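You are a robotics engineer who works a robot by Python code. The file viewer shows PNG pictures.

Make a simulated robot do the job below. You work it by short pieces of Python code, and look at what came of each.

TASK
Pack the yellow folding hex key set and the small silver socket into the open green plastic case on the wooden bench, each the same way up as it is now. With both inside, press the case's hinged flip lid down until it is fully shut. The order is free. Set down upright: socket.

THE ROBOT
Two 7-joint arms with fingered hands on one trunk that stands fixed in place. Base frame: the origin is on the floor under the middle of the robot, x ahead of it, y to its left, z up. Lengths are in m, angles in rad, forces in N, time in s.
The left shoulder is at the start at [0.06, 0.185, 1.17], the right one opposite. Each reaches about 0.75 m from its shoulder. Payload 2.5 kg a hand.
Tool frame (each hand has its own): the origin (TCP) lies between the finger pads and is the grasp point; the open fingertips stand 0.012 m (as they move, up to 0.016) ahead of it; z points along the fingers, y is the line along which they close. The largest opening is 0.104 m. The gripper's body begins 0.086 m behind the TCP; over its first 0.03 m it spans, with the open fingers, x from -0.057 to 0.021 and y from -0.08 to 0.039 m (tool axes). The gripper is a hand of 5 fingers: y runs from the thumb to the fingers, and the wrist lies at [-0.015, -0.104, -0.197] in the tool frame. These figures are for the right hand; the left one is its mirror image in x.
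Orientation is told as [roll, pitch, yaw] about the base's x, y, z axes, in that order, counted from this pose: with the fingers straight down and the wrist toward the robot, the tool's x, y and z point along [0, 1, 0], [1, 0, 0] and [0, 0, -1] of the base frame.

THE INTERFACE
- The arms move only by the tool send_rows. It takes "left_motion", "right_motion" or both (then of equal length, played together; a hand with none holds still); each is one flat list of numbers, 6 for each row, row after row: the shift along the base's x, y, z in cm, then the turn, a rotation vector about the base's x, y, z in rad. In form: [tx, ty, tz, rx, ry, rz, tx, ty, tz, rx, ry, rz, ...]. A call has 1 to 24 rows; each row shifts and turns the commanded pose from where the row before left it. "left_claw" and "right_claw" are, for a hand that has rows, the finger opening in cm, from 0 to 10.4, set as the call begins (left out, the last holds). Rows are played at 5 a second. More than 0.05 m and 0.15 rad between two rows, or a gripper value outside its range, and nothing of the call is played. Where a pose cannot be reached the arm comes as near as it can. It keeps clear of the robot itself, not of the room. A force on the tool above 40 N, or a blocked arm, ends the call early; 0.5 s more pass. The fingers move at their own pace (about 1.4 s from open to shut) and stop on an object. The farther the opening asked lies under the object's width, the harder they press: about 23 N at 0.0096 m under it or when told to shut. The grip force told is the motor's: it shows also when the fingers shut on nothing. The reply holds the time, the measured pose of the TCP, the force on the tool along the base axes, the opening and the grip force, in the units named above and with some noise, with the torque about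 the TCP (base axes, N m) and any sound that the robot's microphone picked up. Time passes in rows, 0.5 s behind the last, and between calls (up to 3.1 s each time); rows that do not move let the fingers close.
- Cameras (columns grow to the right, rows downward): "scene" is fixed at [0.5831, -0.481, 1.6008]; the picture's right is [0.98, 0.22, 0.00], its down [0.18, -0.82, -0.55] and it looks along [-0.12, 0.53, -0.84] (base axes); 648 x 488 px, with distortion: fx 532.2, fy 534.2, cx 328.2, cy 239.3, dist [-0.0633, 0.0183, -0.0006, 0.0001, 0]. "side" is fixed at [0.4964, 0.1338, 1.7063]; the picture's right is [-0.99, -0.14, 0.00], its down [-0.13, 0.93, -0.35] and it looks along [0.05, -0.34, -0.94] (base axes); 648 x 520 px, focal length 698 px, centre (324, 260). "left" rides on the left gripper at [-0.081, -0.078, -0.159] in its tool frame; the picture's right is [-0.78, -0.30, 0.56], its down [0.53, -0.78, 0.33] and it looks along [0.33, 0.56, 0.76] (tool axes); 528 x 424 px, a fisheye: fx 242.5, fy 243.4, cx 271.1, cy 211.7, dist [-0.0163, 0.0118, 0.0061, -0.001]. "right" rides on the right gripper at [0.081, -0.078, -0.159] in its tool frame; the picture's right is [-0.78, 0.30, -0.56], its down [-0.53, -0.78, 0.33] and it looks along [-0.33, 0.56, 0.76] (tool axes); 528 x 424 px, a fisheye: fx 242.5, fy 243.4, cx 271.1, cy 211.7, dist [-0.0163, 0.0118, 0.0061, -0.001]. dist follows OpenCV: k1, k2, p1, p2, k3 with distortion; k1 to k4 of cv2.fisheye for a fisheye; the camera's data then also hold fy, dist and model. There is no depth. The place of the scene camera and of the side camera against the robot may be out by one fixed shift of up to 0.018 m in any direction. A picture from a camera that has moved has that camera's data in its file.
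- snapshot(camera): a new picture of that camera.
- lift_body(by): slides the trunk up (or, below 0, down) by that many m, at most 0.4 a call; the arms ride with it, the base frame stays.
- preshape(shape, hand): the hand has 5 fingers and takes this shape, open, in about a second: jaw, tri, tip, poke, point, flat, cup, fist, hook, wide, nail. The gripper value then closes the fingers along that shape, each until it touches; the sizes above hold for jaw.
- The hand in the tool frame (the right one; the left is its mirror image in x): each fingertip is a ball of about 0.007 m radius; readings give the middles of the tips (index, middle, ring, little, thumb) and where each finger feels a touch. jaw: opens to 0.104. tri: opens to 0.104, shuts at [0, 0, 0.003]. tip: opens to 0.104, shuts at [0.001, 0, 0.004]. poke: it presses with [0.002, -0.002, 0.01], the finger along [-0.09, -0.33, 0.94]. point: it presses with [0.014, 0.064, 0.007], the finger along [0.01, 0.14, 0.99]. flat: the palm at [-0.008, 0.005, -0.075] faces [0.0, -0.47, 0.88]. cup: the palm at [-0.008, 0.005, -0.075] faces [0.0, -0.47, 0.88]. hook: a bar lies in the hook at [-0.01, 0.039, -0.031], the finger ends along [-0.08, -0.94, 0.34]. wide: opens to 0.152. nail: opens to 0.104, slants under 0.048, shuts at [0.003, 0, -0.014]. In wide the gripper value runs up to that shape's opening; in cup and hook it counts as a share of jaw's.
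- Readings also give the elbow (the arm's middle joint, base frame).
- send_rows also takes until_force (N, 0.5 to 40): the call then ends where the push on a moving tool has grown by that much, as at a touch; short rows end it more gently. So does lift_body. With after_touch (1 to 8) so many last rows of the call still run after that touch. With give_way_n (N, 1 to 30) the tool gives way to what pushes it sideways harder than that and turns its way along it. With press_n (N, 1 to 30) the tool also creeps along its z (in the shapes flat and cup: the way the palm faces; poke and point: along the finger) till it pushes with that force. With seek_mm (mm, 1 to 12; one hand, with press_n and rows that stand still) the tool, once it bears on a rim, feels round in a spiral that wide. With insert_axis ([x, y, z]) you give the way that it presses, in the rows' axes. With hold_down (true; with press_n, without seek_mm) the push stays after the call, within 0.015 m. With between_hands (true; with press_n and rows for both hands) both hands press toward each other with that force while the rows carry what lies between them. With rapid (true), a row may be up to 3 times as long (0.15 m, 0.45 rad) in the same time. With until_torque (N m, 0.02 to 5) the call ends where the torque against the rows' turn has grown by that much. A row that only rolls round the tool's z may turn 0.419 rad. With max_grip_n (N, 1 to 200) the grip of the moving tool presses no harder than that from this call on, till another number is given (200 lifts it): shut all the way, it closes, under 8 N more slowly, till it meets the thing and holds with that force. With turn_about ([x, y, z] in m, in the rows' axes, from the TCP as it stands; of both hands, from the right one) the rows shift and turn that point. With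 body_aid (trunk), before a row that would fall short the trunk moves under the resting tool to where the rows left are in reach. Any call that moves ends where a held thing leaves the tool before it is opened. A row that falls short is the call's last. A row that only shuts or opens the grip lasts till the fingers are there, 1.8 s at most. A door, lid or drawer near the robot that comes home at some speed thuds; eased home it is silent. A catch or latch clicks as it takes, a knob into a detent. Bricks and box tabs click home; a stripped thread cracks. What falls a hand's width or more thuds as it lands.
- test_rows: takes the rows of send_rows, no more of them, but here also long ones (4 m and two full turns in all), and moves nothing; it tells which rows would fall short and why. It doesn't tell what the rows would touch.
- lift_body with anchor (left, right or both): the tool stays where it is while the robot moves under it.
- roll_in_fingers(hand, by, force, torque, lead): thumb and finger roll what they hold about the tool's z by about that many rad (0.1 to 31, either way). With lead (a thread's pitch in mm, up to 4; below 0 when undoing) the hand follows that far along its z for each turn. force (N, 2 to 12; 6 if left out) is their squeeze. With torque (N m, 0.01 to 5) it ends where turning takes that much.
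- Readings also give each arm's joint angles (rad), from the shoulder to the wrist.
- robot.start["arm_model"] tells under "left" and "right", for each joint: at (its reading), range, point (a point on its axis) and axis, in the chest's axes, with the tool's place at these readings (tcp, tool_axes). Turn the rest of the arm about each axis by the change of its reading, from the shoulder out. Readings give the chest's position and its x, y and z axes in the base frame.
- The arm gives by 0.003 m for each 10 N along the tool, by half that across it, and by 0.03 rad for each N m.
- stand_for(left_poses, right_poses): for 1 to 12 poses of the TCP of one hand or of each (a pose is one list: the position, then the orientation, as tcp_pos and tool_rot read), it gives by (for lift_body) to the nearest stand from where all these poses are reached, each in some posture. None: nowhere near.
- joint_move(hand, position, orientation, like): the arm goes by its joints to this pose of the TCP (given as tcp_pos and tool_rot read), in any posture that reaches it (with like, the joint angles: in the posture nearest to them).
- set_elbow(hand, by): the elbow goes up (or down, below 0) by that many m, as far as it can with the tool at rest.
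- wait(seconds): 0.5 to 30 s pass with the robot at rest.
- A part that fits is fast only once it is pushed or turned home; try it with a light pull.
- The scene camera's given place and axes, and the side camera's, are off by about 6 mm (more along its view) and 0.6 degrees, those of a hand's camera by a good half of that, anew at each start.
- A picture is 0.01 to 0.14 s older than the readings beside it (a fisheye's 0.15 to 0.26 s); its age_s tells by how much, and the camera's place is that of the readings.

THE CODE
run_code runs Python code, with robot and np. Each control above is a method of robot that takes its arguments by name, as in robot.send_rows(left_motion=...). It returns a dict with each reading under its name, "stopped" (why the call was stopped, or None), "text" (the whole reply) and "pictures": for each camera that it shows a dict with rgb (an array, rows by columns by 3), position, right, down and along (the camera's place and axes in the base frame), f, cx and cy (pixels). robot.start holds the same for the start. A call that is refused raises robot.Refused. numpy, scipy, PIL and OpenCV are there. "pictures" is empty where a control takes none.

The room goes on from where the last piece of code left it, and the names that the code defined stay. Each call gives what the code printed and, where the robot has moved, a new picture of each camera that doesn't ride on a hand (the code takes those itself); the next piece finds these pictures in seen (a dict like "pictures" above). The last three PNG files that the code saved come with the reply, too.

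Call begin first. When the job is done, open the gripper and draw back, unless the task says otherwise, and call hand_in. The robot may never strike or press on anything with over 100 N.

Request:
begin()

```text
The code runs in /workdir/runs/start0.
t: 0.0
left_tcp_pos: [0.4499, 0.1633, 1.0785]
left_tool_rot: [0.0, 0.003, 0.0]
left_wrist_force: [0.6, -0.3, -0.3]
left_ft_torque: [-0.01, -0.01, -0.01]
left_width: 0.1035
left_finger_force: 0.1
left_shape: jaw
left_fingertips: [[-0.0056, 0.0578, 0.0031], [0.0118, 0.0588, 0.0036], [0.0282, 0.0605, -0.0003], [0.043, 0.0575, -0.0192], [-0.0002, -0.059, 0.0018]]
left_joint angles: [1.59, 0.934, -1.157, 2.084, 1.204, -1.648, 1.059]
left_elbow: [0.2339, 0.3924, 1.1805]
right_tcp_pos: [0.4561, -0.2493, 1.1617]
right_tool_rot: [-0.001, 0.002, 0.001]
right_wrist_force: [-0.8, 0.5, 0.0]
right_ft_torque: [0.03, 0.0, 0.03]
right_width: 0.1038
right_finger_force: 0.0
right_shape: jaw
right_fingertips: [[0.006, 0.0578, 0.0026], [-0.0114, 0.0592, 0.0042], [-0.0282, 0.0591, 0.0003], [-0.0437, 0.0563, -0.0184], [-0.0008, -0.0586, 0.0019]]
right_joint angles: [1.566, 0.972, -0.785, 1.826, -1.866, 1.861, -2.473]
right_elbow: [0.2215, -0.4, 1.1817]
trunk travel left (down, up): [-0.725, 0.125]
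chest position: [0.0041, 0.0001, 1.1702]
chest axes: [[1.0, -0.0002, -0.0037], [0.0002, 1.0, 0.0003], [0.0037, -0.0003, 1.0]]
at 0 s; pictures: scene, side
```

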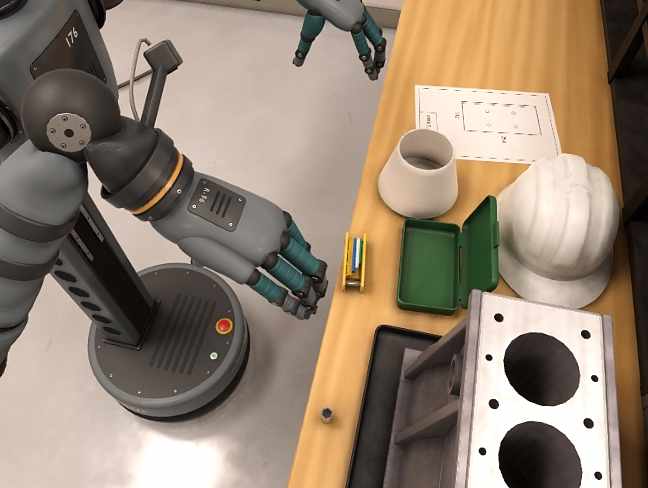

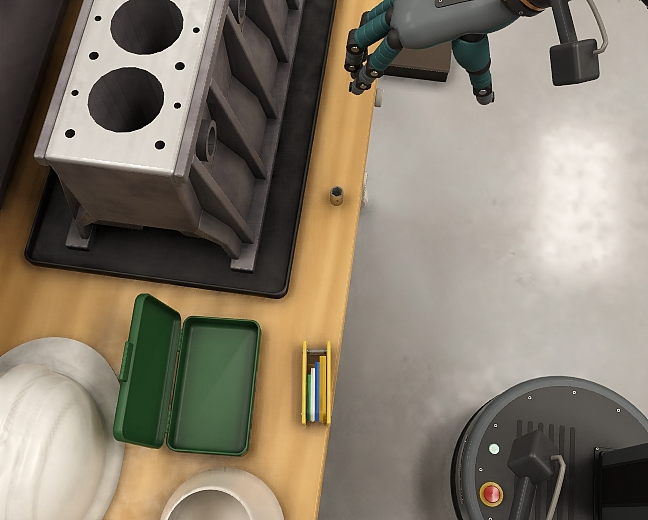

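```python
import numpy as np, cv2
from PIL import Image
print(robot.start.keys())
for k,p in robot.start['pictures'].items():
    print(k,{a:(b if a!='rgb' else b.shape) for a,b in p.items()})
print(robot.start['arm_model'])
def crop(p,box,s,name):
    im=Image.fromarray(p['rgb'] if isinstance(p,dict) else p).crop(box)
    im=im.resize((im.width*s,im.height*s),Image.BICUBIC); im.save(name)
P0=robot.start['pictures']
crop(P0['scene'],(300,170,540,440),4,'a.png')
crop(P0['side'],(100,170,380,480),4,'b.png')
```

```text
dict_keys(['stopped', 'text', 't', 'left_tcp_pos', 'left_tool_rot', 'left_wrist_force', 'left_ft_torque', 'left_width', 'left_finger_force', 'left_shape', 'left_fingertips', 'left_joint angles', 'left_elbow', 'right_tcp_pos', 'right_tool_rot', 'right_wrist_force', 'right_ft_torque', 'right_width', 'right_finger_force', 'right_shape', 'right_fingertips', 'right_joint angles', 'right_elbow', 'trunk travel left (down, up)', 'chest position', 'chest axes', 'pictures', 'arm_model'])
scene {'position': array([ 0.5831, -0.481 ,  1.6008]), 'right': array([0.9764, 0.2158, 0.    ]), 'down': array([ 0.1807, -0.8177, -0.5466]), 'along': array([-0.118 ,  0.5337, -0.8374]), 'f': 532.2, 'cx': 328.2, 'cy': 239.3, 'fy': 534.2, 'dist': array([-0.0633,  0.0183, -0.0006,  0.0001,  0.    ]), 'model': 'radial', 'age_s': 0.069, 'rgb': (488, 648, 3)}
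right {'position': array([ 0.3763, -0.166 ,  1.3217]), 'right': array([ 0.2959, -0.7776,  0.5546]), 'down': array([-0.7782, -0.533 , -0.3322]), 'along': array([ 0.554 , -0.3334, -0.7629]), 'f': 242.5, 'cx': 271.1, 'cy': 211.7, 'fy': 243.4, 'dist': array([-0.0163,  0.0118,  0.0061, -0.001 ]), 'model': 'fisheye', 'age_s': 0.159, 'rgb': (424, 528, 3)}
left {'position': array([0.3712, 0.0819, 1.2348]), 'right': array([-0.2978, -0.7764, -0.5555]), 'down': array([-0.7779,  0.5346, -0.3302]), 'along': array([ 0.5534,  0.3338, -0.7631]), 'f': 242.5, 'cx': 271.1, 'cy': 211.7, 'fy': 243.4, 'dist': array([-0.0163,  0.0118,  0.0061, -0.001 ]), 'model': 'fisheye', 'age_s': 0.226, 'rgb': (424, 528, 3)}
side {'position': array([0.4964, 0.1338, 1.7063]), 'right': array([-0.9899, -0.1415,  0.    ]), 'down': array([-0.1327,  0.9288, -0.3459]), 'along': array([ 0.0489, -0.3424, -0.9383]), 'f': 698.0, 'cx': 324.0, 'cy': 260.0, 'age_s': 0.115, 'rgb': (520, 648, 3)}
{'left': {'at': [1.58999, 0.93358, -1.15785, 2.08357, 1.20358, -1.64794, 1.06011], 'range': [[-1.15192, 2.96706], [-0.40143, 2.56563], [-2.56563, 2.56563], [0.03491, 2.51327], [-2.86234, 2.86234], [-2.00713, 2.00713], [-3.00197, 3.00197]], 'point': [[0.0557, 0.1251, 0.0001], [0.0557, 0.1853, 0.0001], [0.1039, 0.2504, 0.0012], [0.2308, 0.3914, 0.0121], [0.2762, 0.3292, 0.0456], [0.3354, 0.1785, 0.1077], [0.3688, 0.1785, 0.0639]], 'axis': [[0.0, -1.0, 0.0003], [-0.0228, 0.0003, 0.9997], [-0.5948, -0.8037, -0.0134], [0.3434, -0.239, -0.9083], [-0.3415, 0.8691, -0.3578], [-0.6933, -0.49, -0.5285], [-0.6064, 0.0004, 0.7951]], 'slides': [False, False, False, False, False, False, False], 'tcp': [0.441, 0.1633, -0.089], 'tool_axes': [[-0.0008, 1.0, -0.0011], [1.0, 0.0008, 0.0058], [0.0058, -0.0011, -1.0]]}, 'right': {'at': [1.56573, 0.97285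, -0.7854, 1.82579, -1.86646, 1.86087, -2.47366], 'range': [[-1.15192, 2.96706], [-0.40143, 2.56563], [-2.56563, 2.56563], [0.03491, 2.51327], [-2.86234, 2.86234], [-2.00713, 2.00713], [-3.00197, 3.00197]], 'point': [[0.0557, -0.1245, 0.0002], [0.0557, -0.1847, 0.0002], [0.1013, -0.2516, 0.0002], [0.2194, -0.3999, 0.0142], [0.2679, -0.3654, 0.0735], [0.3415, -0.2624, 0.192], [0.3749, -0.2624, 0.1483]], 'axis': [[0.0, -1.0, 0.0003], [-0.0015, -0.0003, -1.0], [0.5629, -0.8265, -0.0006], [-0.5834, -0.3978, 0.708], [0.4245, 0.5938, 0.6835], [-0.4924, 0.7849, -0.3761], [0.6066, -0.0004, -0.795]], 'slides': [False, False, False, False, False, False, False], 'tcp': [0.4471, -0.2475, -0.0046], 'tool_axes': [[0.0, 1.0, -0.0005], [1.0, 0.0, 0.0061], [0.0061, -0.0005, -1.0]]}}
at 0 s; pictures: a.png, b.png
```

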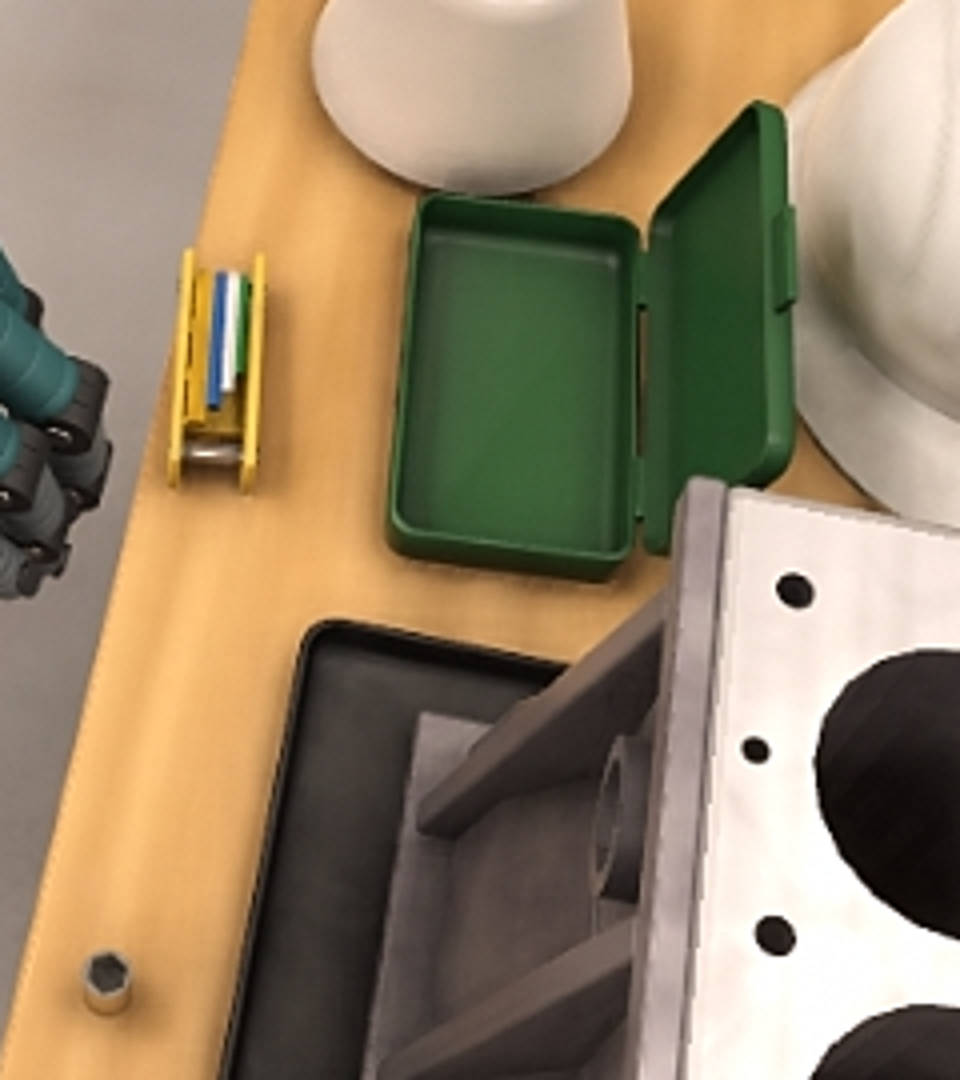

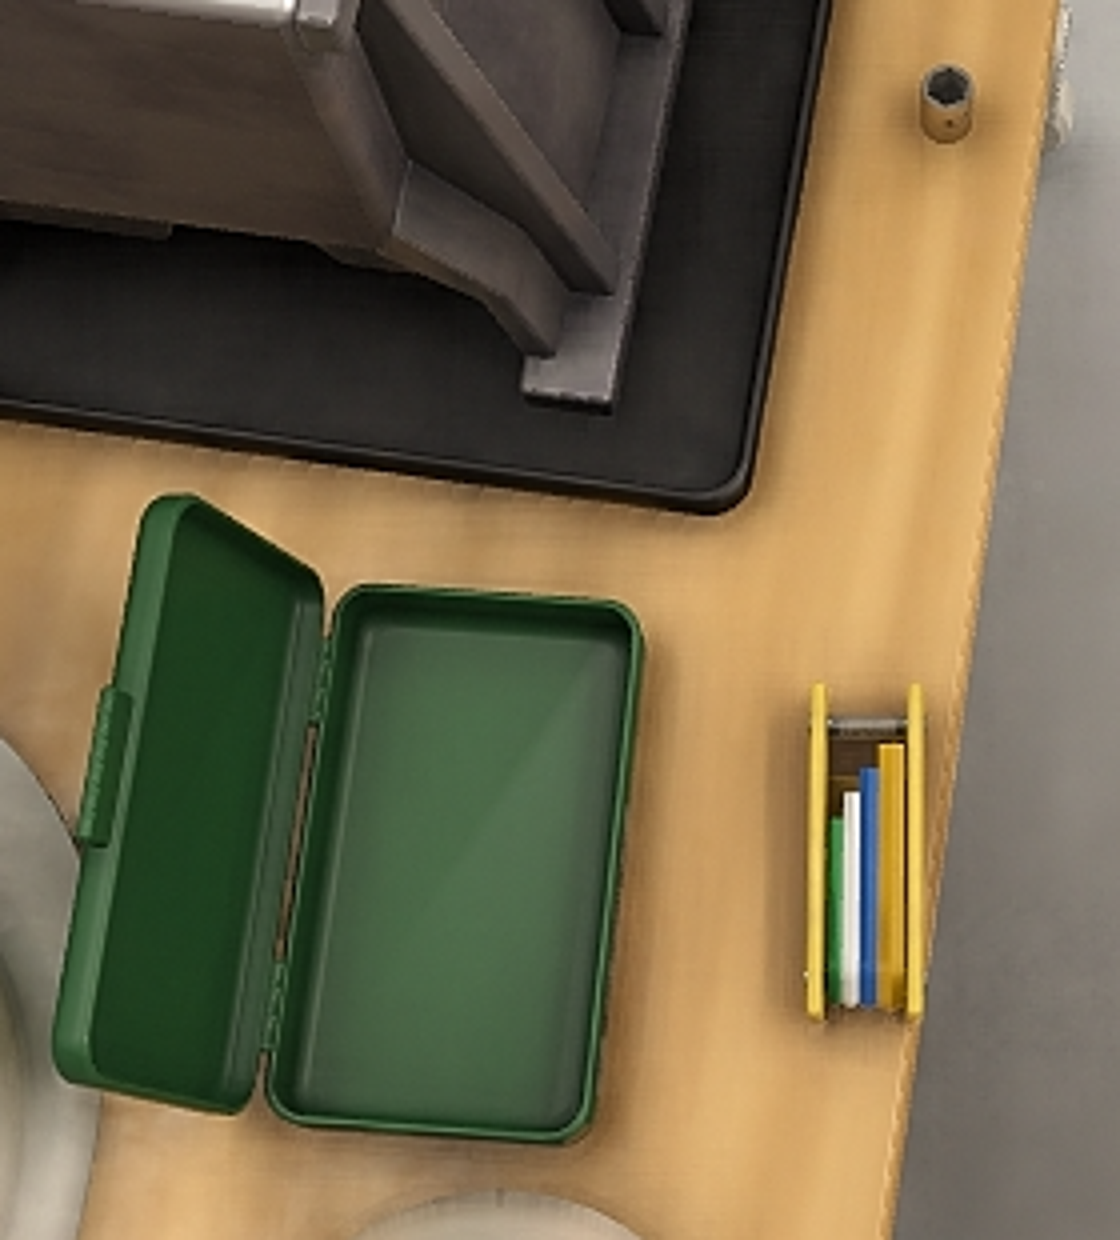

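```python
def KD(p):
    return np.array([[p['f'],0,p['cx']],[0,p.get('fy',p['f']),p['cy']],[0,0,1.]])
def ray(p,uv):
    uv=np.array(uv,float).reshape(1,1,2); K=KD(p)
    m=p.get('model')
    if m=='fisheye': n=cv2.fisheye.undistortPoints(uv,K,np.array(p['dist'],float)).ravel()
    elif m=='radial': n=cv2.undistortPoints(uv,K,np.array(p['dist'],float)).ravel()
    else: n=np.array([(uv[0,0,0]-p['cx'])/p['f'],(uv[0,0,1]-p['cy'])/p['f']])
    d=n[0]*np.array(p['right'])+n[1]*np.array(p['down'])+np.array(p['along'])
    return np.array(p['position'],float),d/np.linalg.norm(d)
def proj(p,X):
    X=np.atleast_2d(np.array(X,float))-p['position']
    c=X@np.array([p['right'],p['down'],p['along']]).T
    K=KD(p); m=p.get('model')
    if m=='fisheye':
        r=np.hypot(c[:,0],c[:,1]); th=np.arctan2(r,c[:,2]); k=p['dist']
        td=th*(1+k[0]*th**2+k[1]*th**4+k[2]*th**6+k[3]*th**8)
        return np.c_[K[0,0]*td*c[:,0]/r+K[0,2],K[1,1]*td*c[:,1]/r+K[1,2]]
    d=np.array(p['dist'],float) if m=='radial' else np.zeros(5)
    return cv2.projectPoints(c.reshape(-1,1,3),np.zeros(3),np.zeros(3),K,d)[0].reshape(-1,2)
def tri(*obs):
    A=np.zeros((3,3));b=np.zeros(3);R=[]
    for p,uv in obs:
        o,d=ray(p,uv);M=np.eye(3)-np.outer(d,d);A+=M;b+=M@o;R.append((o,M))
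    X=np.linalg.solve(A,b)
    return X.round(4),[round(float(np.linalg.norm(M@(X-o))),4) for o,M in R]
def onz(p,uv,z):
    o,d=ray(p,uv);return (o+d*(z-o[2])/d[2]).round(4)
sc=lambda u,v:(P0['scene'],(300+u/4-.375,170+v/4-.375))
sd=lambda u,v:(P0['side'],(100+u/4-.375,170+v/4-.375))
print('socket top',tri(sc(107,972),sd(948,86)))
print('hex pin',tri(sc(212,455),sd(867,727)))
print('hex yellow key end',tri(sc(197,424),sd(891,745)))
print('hex blue key end',tri(sc(214,406),sd(870,769)))
print('case corner front right',tri(sc(397,528),sd(632,608)))
print('case corner front left',tri(sc(424,199),sd(585,1130)))
print('case corner back left',tri(sc(636,222),sd(276,1112)))
print('case corner back right',tri(sc(628,556),sd(343,594)))
print('tab ends',tri(sc(795,208),sd(80,840)),tri(sc(797,300),sd(103,688)))
print('tray corner',tri(sc(312,628),sd(738,494)))
print('block hole',tri((P0['scene'],(499,317)),(P0['side'],(160,145))),tri((P0['scene'],(586,334)),(P0['side'],(70,133))))
Image.fromarray(P0['left']['rgb']).resize((1056,848)).save('a.png')
Image.fromarray(P0['right']['rgb']).resize((1056,848)).save('b.png')
```

```text
socket top (array([ 0.5376, -0.2829,  0.8437]), [0.0009, 0.0009])
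hex pin (array([ 0.5331, -0.0627,  0.8257]), [0.0012, 0.0012])
hex yellow key end (array([ 0.5247, -0.0556,  0.8362]), [0.0008, 0.0008])
hex blue key end (array([ 0.53  , -0.0467,  0.8379]), [0.0009, 0.0009])
case corner front right (array([ 0.6124, -0.087 ,  0.8405]), [0.0014, 0.0014])
case corner front left (array([0.5996, 0.0743, 0.8392]), [0.0002, 0.0002])
case corner back left (array([0.6922, 0.0823, 0.8393]), [0.0005, 0.0005])
case corner back right (array([ 0.7045, -0.0788,  0.8392]), [0.0021, 0.0021])
tab ends (array([0.7369, 0.0253, 0.9432]), [0.0011, 0.0011]) (array([ 0.7399, -0.0169,  0.9442]), [0.0018, 0.0018])
tray corner (array([ 0.5862, -0.1323,  0.8312]), [0.0011, 0.0011])
block hole (array([ 0.7144, -0.2004,  1.0689]), [0.0013, 0.0013]) (array([ 0.8097, -0.2007,  1.0691]), [0.0019, 0.0019])
at 0 s; pictures: a.png, b.png
```

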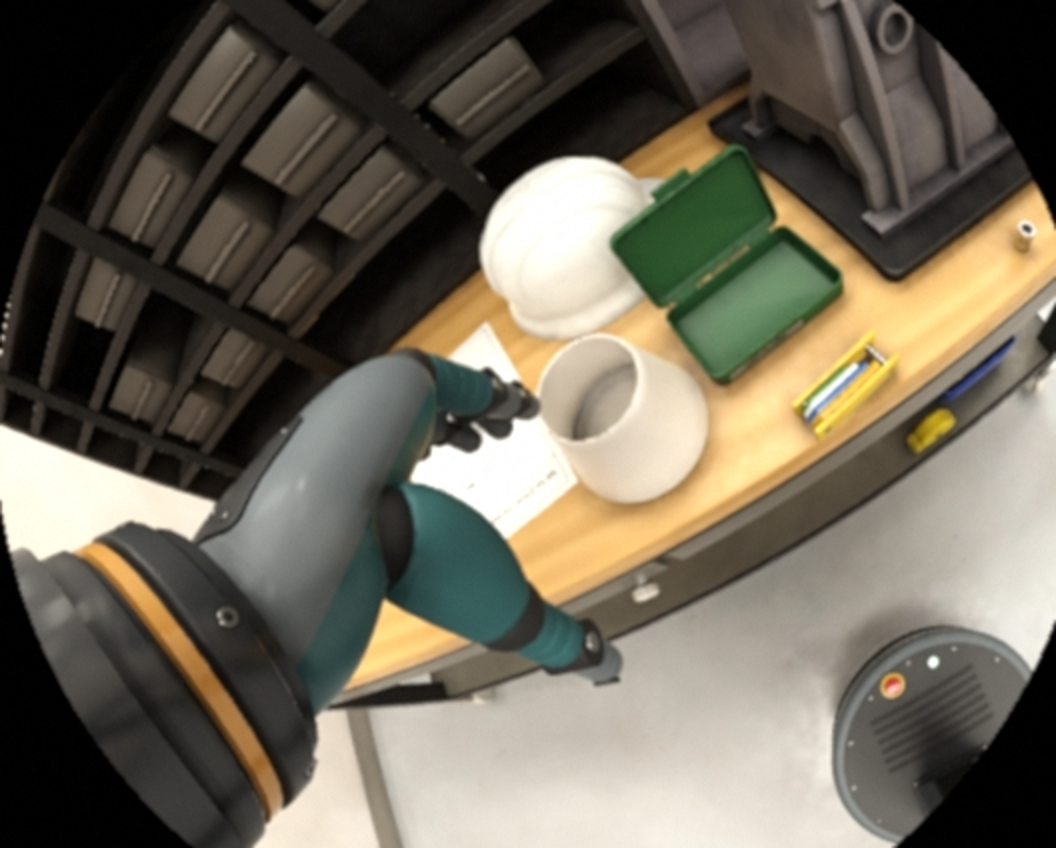

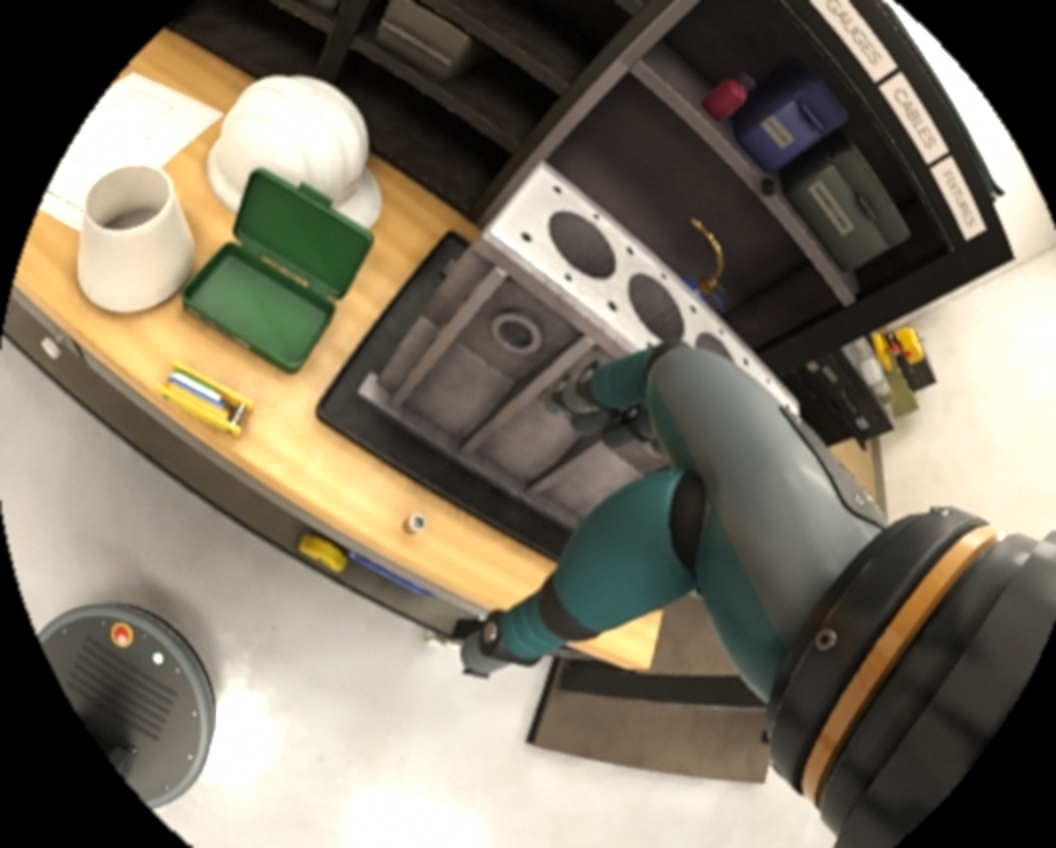

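```python
crop(P0['left'],(320,60,528,240),5,'a.png')
crop(P0['right'],(60,70,240,290),5,'b.png')
L=lambda u,v:(P0['left'],(u/2-.25,v/2-.25))
R=lambda u,v:(P0['right'],(u/2-.25,v/2-.25))
print('socket',tri(L(1027,229),R(417,522)))
print('pin',tri(L(877,355),R(238,413)))
print('tray corner',tri(L(893,275),R(320,411)))
```

```text
socket (array([ 0.5288, -0.2829,  0.8348]), [0.0018, 0.0018])
pin (array([ 0.5266, -0.0602,  0.8264]), [0.0025, 0.0025])
tray corner (array([ 0.5841, -0.1332,  0.8193]), [0.0018, 0.0018])
at 0 s; pictures: a.png, b.png
```

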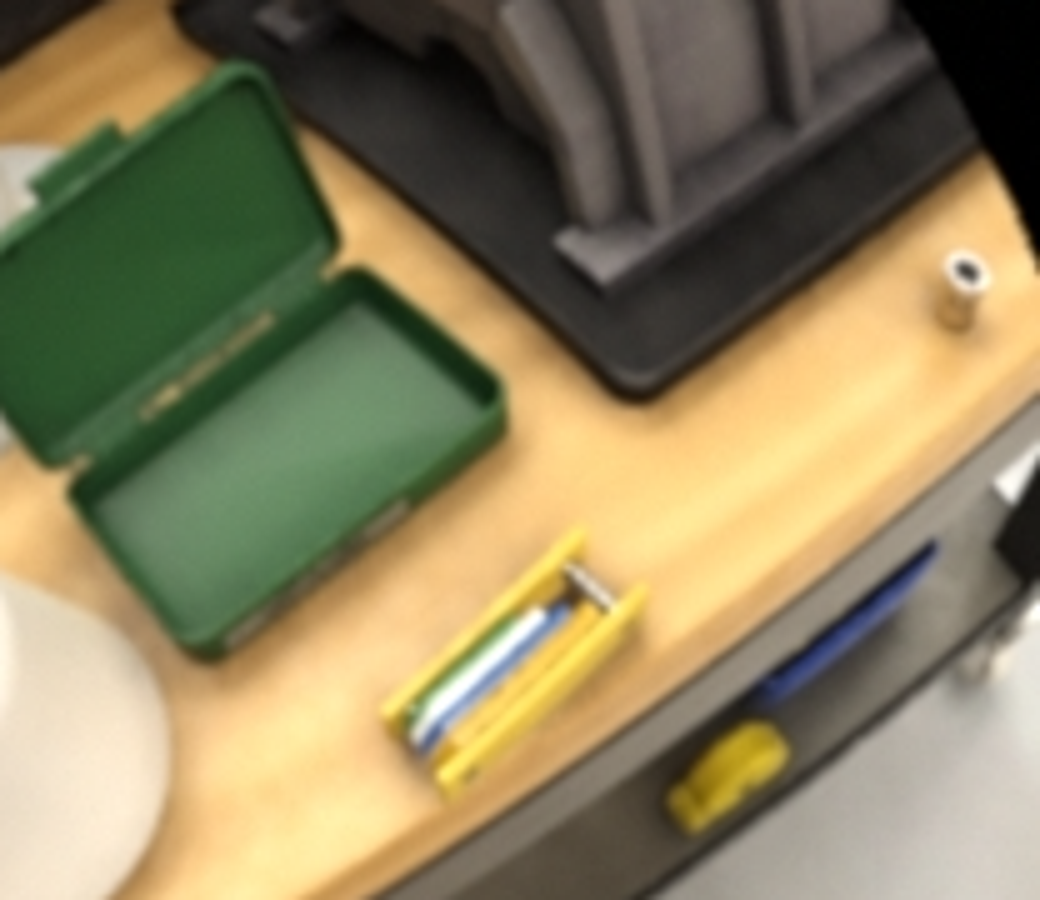

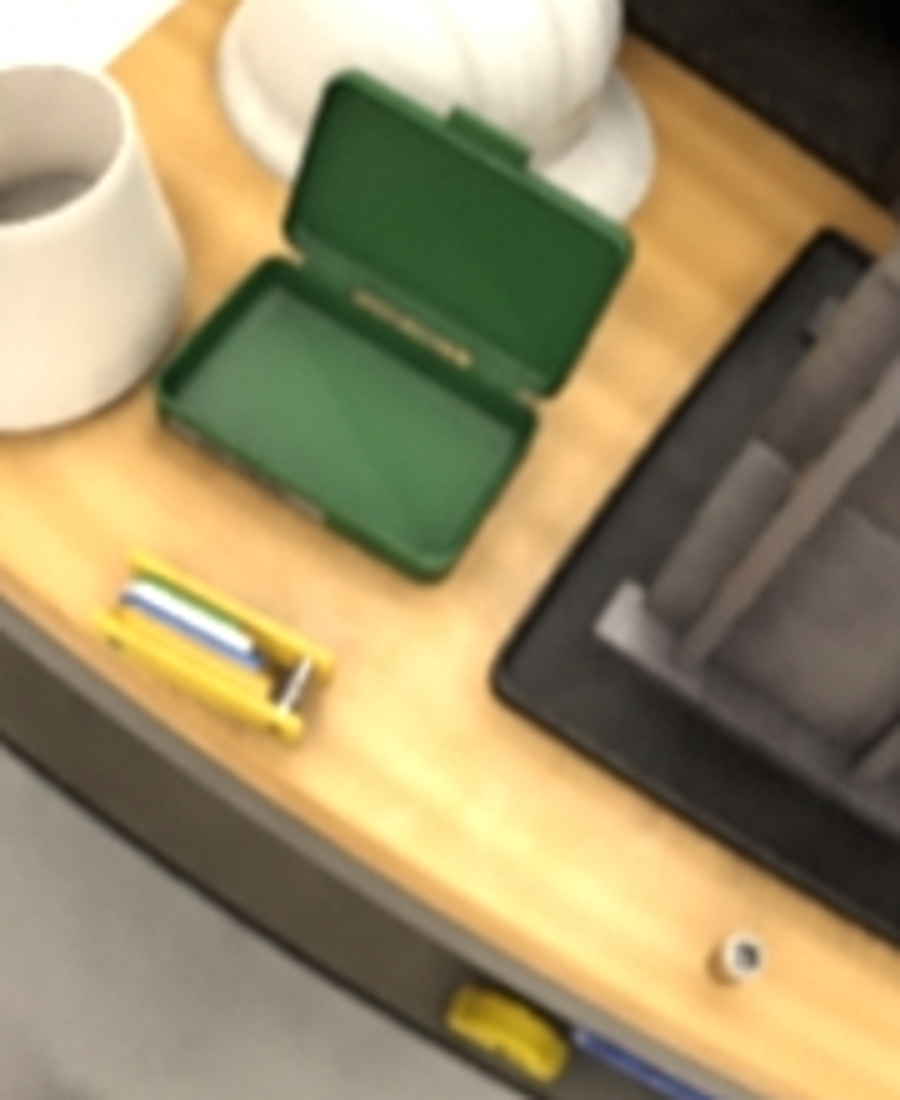

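```python
from scipy.spatial.transform import Rotation as Ro
R0=np.array([[0,1,0],[1,0,0],[0,0,-1.]]).T
S={'r':robot.start}
def rotm(e): return Ro.from_euler('xyz',e).as_matrix()
def toolR(e): return rotm(e)@R0
def upd(r):
    S['r']=r; return r
def pose(h):
    r=S['r']; return np.array(r[h+'_tcp_pos'],float),np.array(r[h+'_tool_rot'],float)
def show(h,r=None):
    r=r or S['r']
    print('t',r['t'],'stop',r['stopped'],'|',h,r[h+'_tcp_pos'],r[h+'_tool_rot'],'F',r[h+'_wrist_force'],'w',r[h+'_width'],'g',r[h+'_finger_force'])
    for k in r:
        if k not in robot.start and k!='pictures': print('   ',k,r[k])
def mkrows(p0,e0,p1,e1,step=0.03,astep=0.1):
    d=np.array(p1)-p0; rv=Ro.from_matrix(rotm(e1)@rotm(e0).T).as_rotvec()
    n=int(max(1,np.ceil(np.linalg.norm(d)/step),np.ceil(np.linalg.norm(rv)/astep)))
    return [list(d*100/n)+list(rv/n)]*n
def send(h,rows,claw=None,**kw):
    for i in range(0,len(rows),24):
        a={h+'_motion':[float(x) for r in rows[i:i+24] for x in r]}
        if claw is not None: a[h+'_claw']=claw
        r=upd(robot.send_rows(**a,**kw))
        if r['stopped']: break
    return r
def goto(h,p,e=None,step=0.03,astep=0.1,claw=None,**kw):
    p0,e0=pose(h)
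    if e is None: e=e0
    r=send(h,mkrows(p0,e0,p,e,step,astep),claw,**kw); show(h); return r
def test(h,*wps):
    p0,e0=pose(h); rows=[]
    for p,e in wps:
        rows+=mkrows(p0,e0,p,e,10,10); p0,e0=np.array(p),np.array(e)
    r=robot.test_rows(**{h+'_motion':[float(x) for r in rows for x in r]}); print(r['text']); return r
print('vase top',tri((P0['scene'],(427,150)),L(588,388),R(129,199)))
print('vase top',onz(P0['side'],(207,489),0.94))
print('helmet top',tri((P0['scene'],(567,195)),L(555,220),R(292,110)))
print('block corner',tri((P0['scene'],(472,292)),(P0['side'],(188,176))))
print('bench edge',onz(P0['side'],(345,310),0.815),onz(P0['side'],(319,515),0.815),onz(P0['side'],(370,140),0.815))
print('hex corners',[onz(*sd(u,v),0.83) for u,v in [(818,685),(915,685),(817,1020),(915,1020)]])
print('hex corners',[onz(*sc(u,v),0.83) for u,v in [(247,490),(174,487),(261,254),(189,250)]])
for ps in ([[0.535,-0.02,0.825],[0,0,0.1]],[[0.65,0.02,0.825],[0,0,0.08]],[[0.535,-0.283,0.825],[0,0,0]],[[0.65,-0.05,0.825],[0,0,0.1]]):
    print(robot.stand_for(right_poses=[ps[0]+ps[1]]))
```

```text
vase top (array([0.6124, 0.1748, 0.9111]), [0.0022, 0.0028, 0.0011])
vase top [0.6212 0.1236 0.94  ]
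helmet top (array([0.8485, 0.1291, 0.9118]), [0.0048, 0.0142, 0.0132])
block corner (array([ 0.6821, -0.1725,  1.0625]), [0.0007, 0.0007])
bench edge [ 0.5053 -0.1254  0.815 ] [0.5027 0.1321 0.815 ] [ 0.503  -0.3849  0.815 ]
hex corners [array([ 0.5517, -0.0729,  0.83  ]), array([ 0.5209, -0.0773,  0.83  ]), array([0.536 , 0.0313, 0.83  ]), array([0.5062, 0.0271, 0.83  ])]
hex corners [array([ 0.5492, -0.0779,  0.83  ]), array([ 0.52 , -0.083,  0.83 ]), array([0.5341, 0.0366, 0.83  ]), array([0.5031, 0.0318, 0.83  ])]
{'stopped': None, 'text': 'by: 0.0', 'by': 0.0, 'pictures': {}}
{'stopped': None, 'text': 'by: None', 'by': None, 'pictures': {}}
{'stopped': None, 'text': 'by: 0.0', 'by': 0.0, 'pictures': {}}
{'stopped': None, 'text': 'by: None', 'by': None, 'pictures': {}}
at 0 s; pictures: scene, side
```

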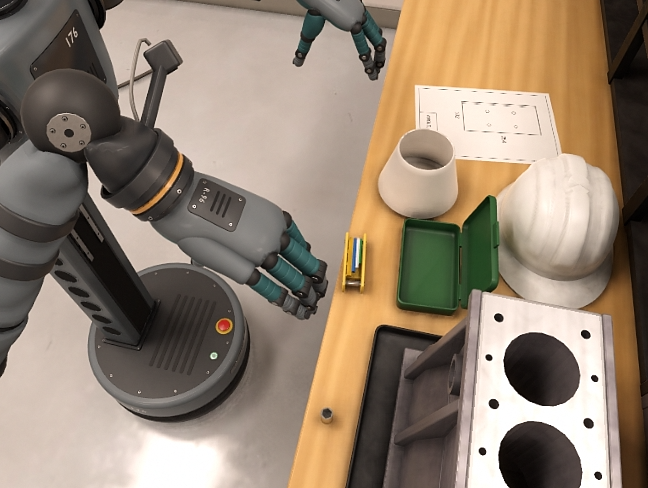

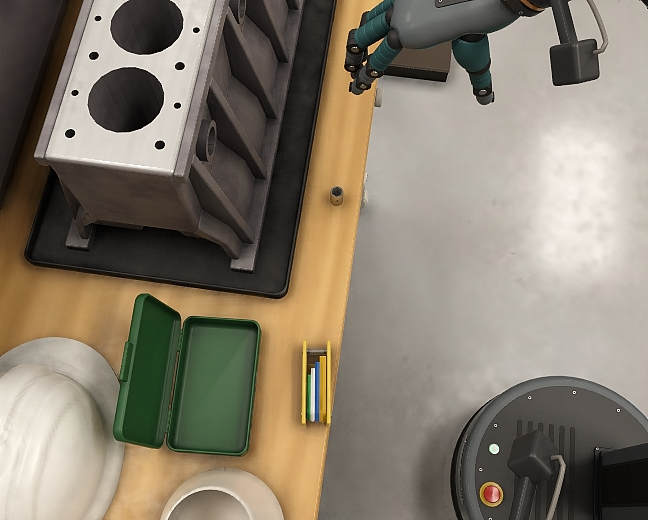

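```python
def sf(h,*ps):
    return robot.stand_for(**{h+'_poses':[list(map(float,p)) for p in ps]})['by']
for h in ('right','left'):
  for pos in ([0.635,0.02,0.825],[0.65,0.02,0.825],[0.635,-0.03,0.825],[0.635,-0.055,0.825],[0.65,-0.055,0.825]):
    print(h,pos,[(pt,sf(h,pos+[0,pt,0.08])) for pt in (0,-0.1,-0.2,-0.3,-0.45)])
```

```text
right [0.635, 0.02, 0.825] [(0, None), (-0.1, -0.1), (-0.2, -0.2), (-0.3, -0.2), (-0.45, -0.2)]
right [0.65, 0.02, 0.825] [(0, None), (-0.1, None), (-0.2, -0.2), (-0.3, -0.2), (-0.45, -0.2)]
right [0.635, -0.03, 0.825] [(0, -0.1), (-0.1, -0.1), (-0.2, -0.2), (-0.3, -0.2), (-0.45, -0.2)]
right [0.635, -0.055, 0.825] [(0, -0.1), (-0.1, -0.1), (-0.2, -0.2), (-0.3, -0.2), (-0.45, -0.1)]
right [0.65, -0.055, 0.825] [(0, None), (-0.1, -0.1), (-0.2, -0.2), (-0.3, -0.2), (-0.45, -0.2)]
left [0.635, 0.02, 0.825] [(0, -0.1), (-0.1, -0.1), (-0.2, -0.2), (-0.3, -0.2), (-0.45, -0.2)]
left [0.65, 0.02, 0.825] [(0, None), (-0.1, -0.1), (-0.2, -0.2), (-0.3, -0.2), (-0.45, -0.2)]
left [0.635, -0.03, 0.825] [(0, None), (-0.1, -0.2), (-0.2, -0.2), (-0.3, -0.2), (-0.45, -0.2)]
left [0.635, -0.055, 0.825] [(0, None), (-0.1, None), (-0.2, -0.2), (-0.3, -0.2), (-0.45, -0.2)]
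left [0.65, -0.055, 0.825] [(0, None), (-0.1, None), (-0.2, None), (-0.3, -0.2), (-0.45, -0.2)]
at 0 s; pictures: scene, side
```

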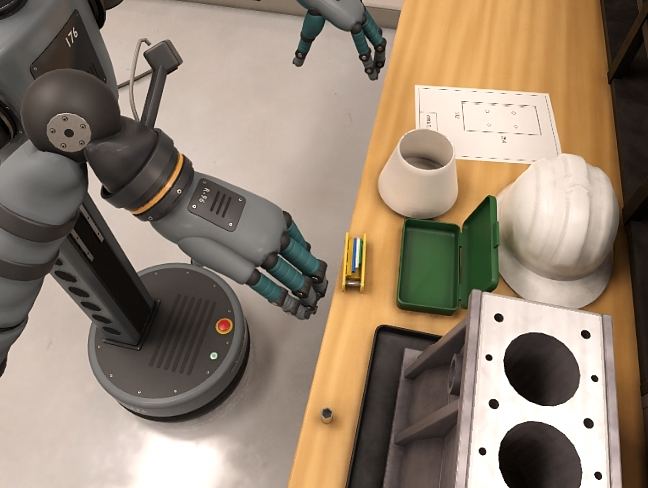

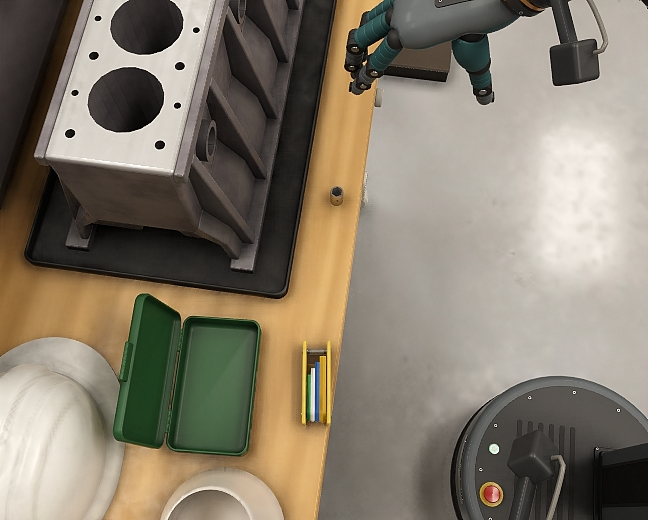

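```python
goto('left',[0.42,0.18,1.14],[0,0,0])
r=upd(robot.lift_body(by=-0.13)); print(r['text'])
r=upd(robot.preshape(shape='tip',hand='right')); print(r['right_fingertips'])
r=send('right',[[0]*6]*6,claw=3.5); show('right'); print(r['right_fingertips'])
r=send('left',[[0]*6]*6,claw=5.0); show('left'); print(r['left_fingertips'])
def snap(c):
    r=robot.snapshot(camera=c); return r['pictures'][c]
pr=snap('right'); pl=snap('left')
Image.fromarray(pl['rgb']).resize((1056,848)).save('a.png')
Image.fromarray(pr['rgb']).resize((1056,848)).save('b.png')
```

```text
t 1.1 stop None | left [0.4195, 0.1806, 1.1391] [-0.001, -0.002, 0.001] F [-0.6, -0.3, 0.3] w 0.1034 g 0.0
    left joints allow a turn about the tool's z of [2.269, -2.269]
t: 3.3
left_tcp_pos: [0.4176, 0.1806, 1.0096]
left_tool_rot: [0.001, 0.0, 0.001]
left_wrist_force: [0.2, 0.2, -0.5]
left_ft_torque: [0.01, 0.03, 0.03]
left_width: 0.1034
left_finger_force: 0.1
left_shape: jaw
left_fingertips: [[-0.0056, 0.0578, 0.0031], [0.0118, 0.0588, 0.0036], [0.0282, 0.0605, -0.0003], [0.043, 0.0575, -0.0192], [-0.0002, -0.059, 0.0018]]
left_joint angles: [1.742, 0.969, -1.059, 2.075, 1.388, -1.789, 1.018]
left_elbow: [0.2231, 0.3992, 1.0756]
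right_tcp_pos: [0.4556, -0.2476, 1.0336]
right_tool_rot: [-0.001, 0.002, 0.001]
right_wrist_force: [-0.4, 0.2, -0.9]
right_ft_torque: [0.0, 0.0, 0.01]
right_width: 0.1038
right_finger_force: 0.1
right_shape: jaw
right_fingertips: [[0.006, 0.0578, 0.0026], [-0.0114, 0.0592, 0.0042], [-0.0282, 0.0591, 0.0003], [-0.0437, 0.0563, -0.0184], [-0.0008, -0.0586, 0.0019]]
right_joint angles: [1.576, 0.97, -0.791, 1.817, -1.864, 1.862, -2.477]
right_elbow: [0.2234, -0.3995, 1.0529]
trunk travel left (down, up): [-0.595, 0.255]
chest position: [0.0039, -0.0001, 1.0389]
chest axes: [[1.0, 0.0, -0.0034], [0.0, 1.0, 0.0002], [0.0034, -0.0002, 1.0]]
[[-0.0004, 0.0576, 0.0023], [-0.0096, -0.0035, -0.0432], [-0.0251, -0.0076, -0.0521], [-0.0364, -0.009, -0.0544], [-0.0008, -0.0586, 0.0019]]
t 7.7 stop None | right [0.4545, -0.2478, 1.0322] [-0.001, 0.002, 0.001] F [0.0, 0.0, 0.4] w 0.0343 g 0.0
    left_mean force [-0.1, -0.04, -0.04]
    right_mean force [-0.04, 0.08, 0.04]
    right joints allow a turn about the tool's z of [2.094, -0.349]
[[0.0005, 0.0254, 0.0043], [-0.0093, -0.0035, -0.0475], [-0.0255, -0.0073, -0.0546], [-0.0354, -0.0083, -0.0613], [0.0002, -0.0249, 0.0035]]
t 10.8 stop None | left [0.4174, 0.1801, 1.0085] [0.001, 0.0, 0.001] F [-0.5, 0.5, 0.6] w 0.0494 g 0.1
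    left_mean force [0.03, 0.0, -0.16]
    right_mean force [-0.03, -0.03, 0.13]
    left joints allow a turn about the tool's z of [2.443, -2.269]
[[-0.0061, 0.0316, 0.0045], [0.0107, 0.0321, 0.0042], [0.0267, 0.0328, 0.0003], [0.0421, 0.0345, -0.0121], [0.0002, -0.0328, 0.0028]]
at 11 s; pictures: scene, side, a.png, b.png
```

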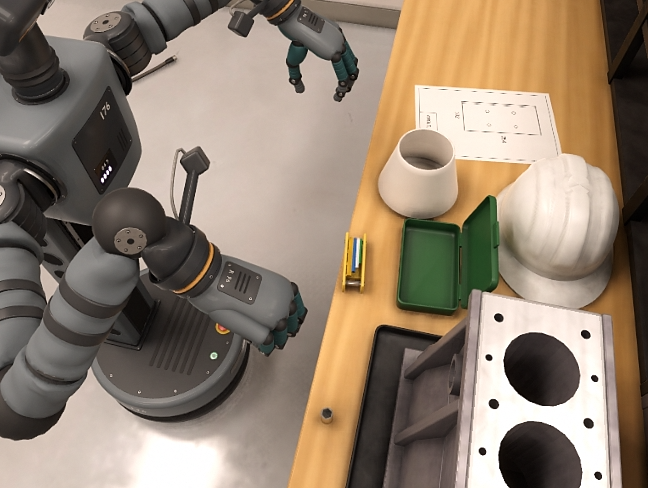

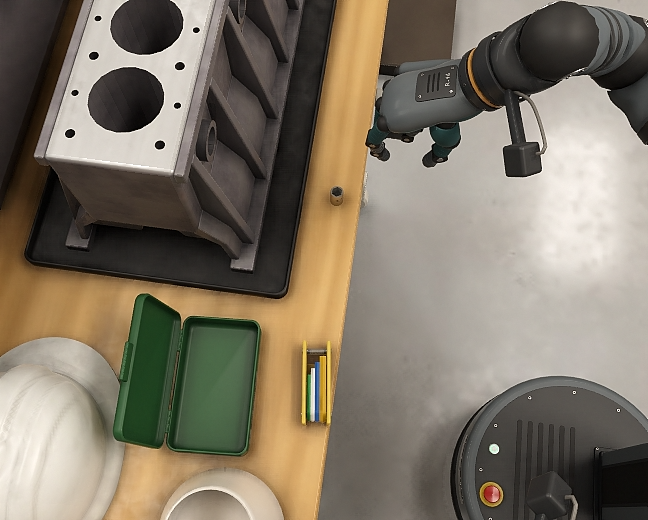

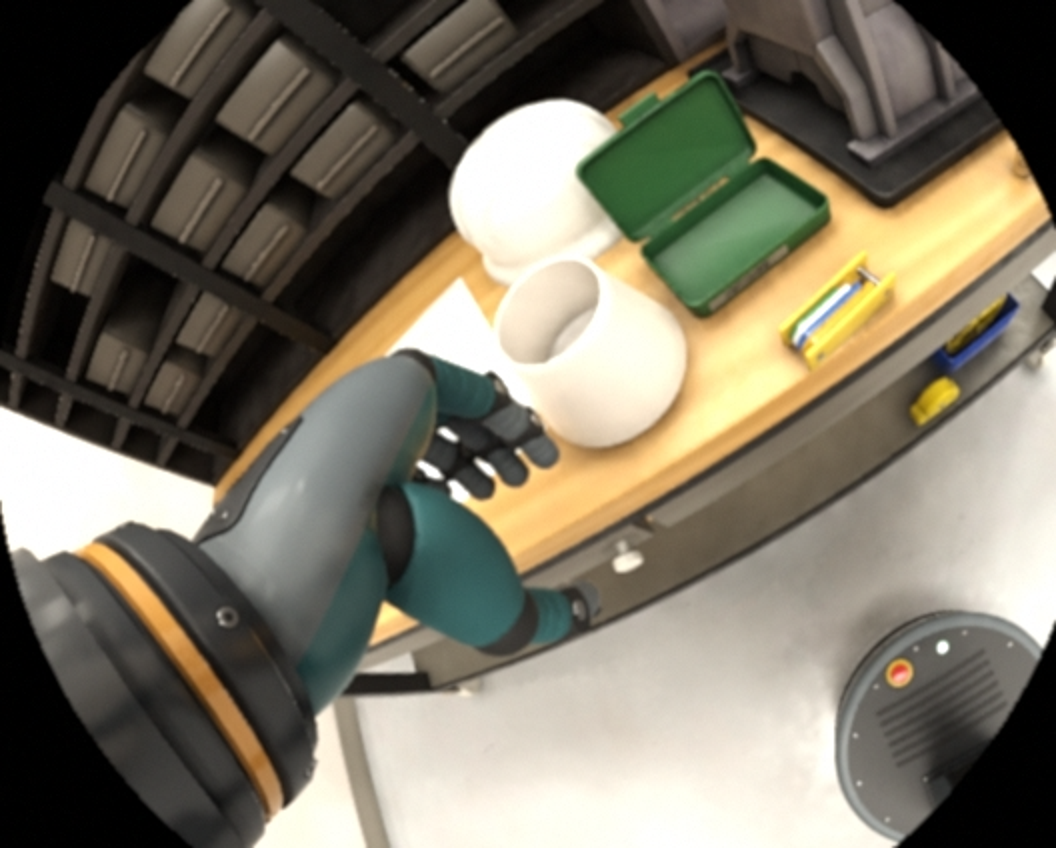

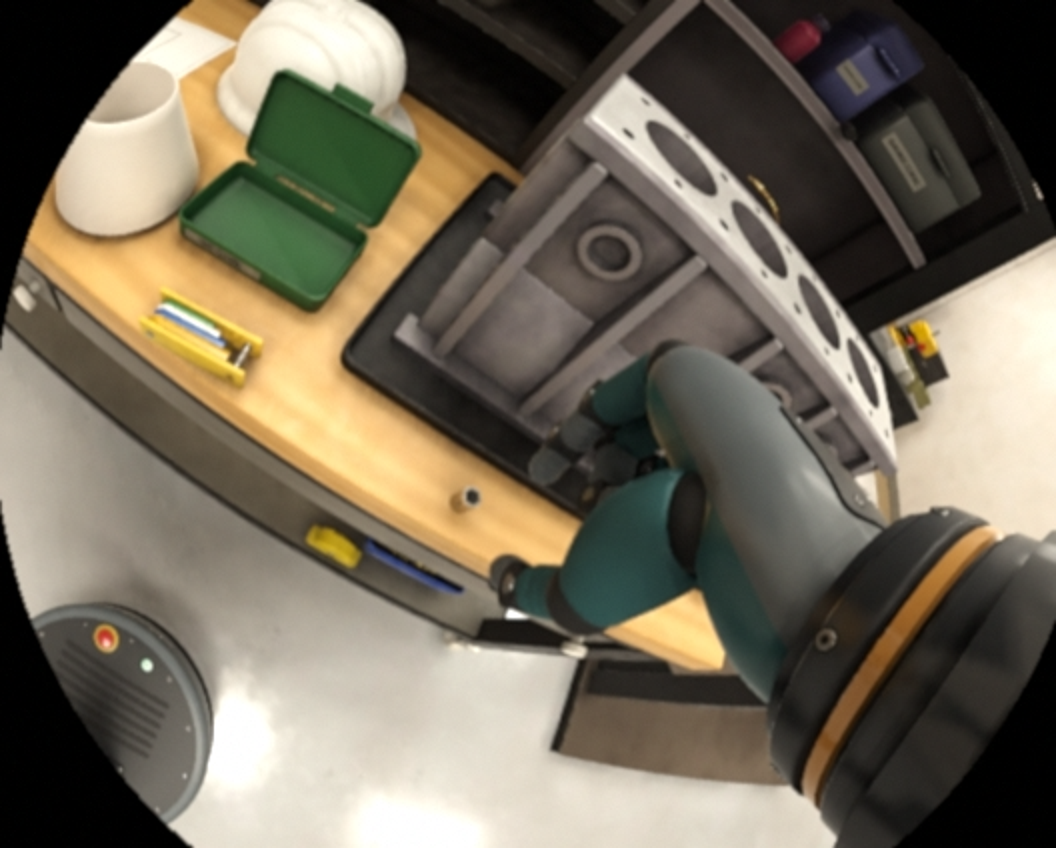

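```python
test('right',([0.545,-0.17,0.9],[0,-0.12,0.1]),([0.545,-0.17,0.82],[0,-0.12,0.1]))
goto('right',[0.545,-0.17,0.92],[0,-0.12,0.1],claw=0.3)
pr1=snap('right')
goto('right',[0.545,-0.17,0.855],[0,-0.12,0.1],step=0.02)
print(S['r']['right_joint angles'],S['r']['right_fingertips'])
pr2=snap('right')
Image.fromarray(pr2['rgb']).resize((1056,848)).save('b.png')
```

```text
every row is in reach
right fingertips at the last pose, as now bent (base frame): [[0.57, -0.167, 0.819], [0.536, -0.18, 0.866], [0.534, -0.196, 0.874], [0.532, -0.207, 0.881], [0.52, -0.172, 0.814]]
t 12.5 stop None | right [0.5442, -0.1697, 0.9215] [0.002, -0.114, 0.098] F [0.2, -0.6, 0.1] w 0.0044 g 0.1
    right joints allow a turn about the tool's z of [2.269, -0.349]
t 13.7 stop None | right [0.5459, -0.171, 0.8525] [0.003, -0.126, 0.1] F [-1.6, 0.2, 0.1] w 0.0048 g 0.1
    right joints allow a turn about the tool's z of [2.269, -0.349]
[1.206, 0.857, -1.098, 1.812, -2.302, 1.248, -2.339] [[0.0009, 0.0085, 0.0042], [-0.0091, -0.0049, -0.0469], [-0.0248, -0.0063, -0.0546], [-0.0376, -0.0082, -0.0619], [-0.0001, -0.0089, 0.0037]]
at 14 s; pictures: scene, side, b.png
```

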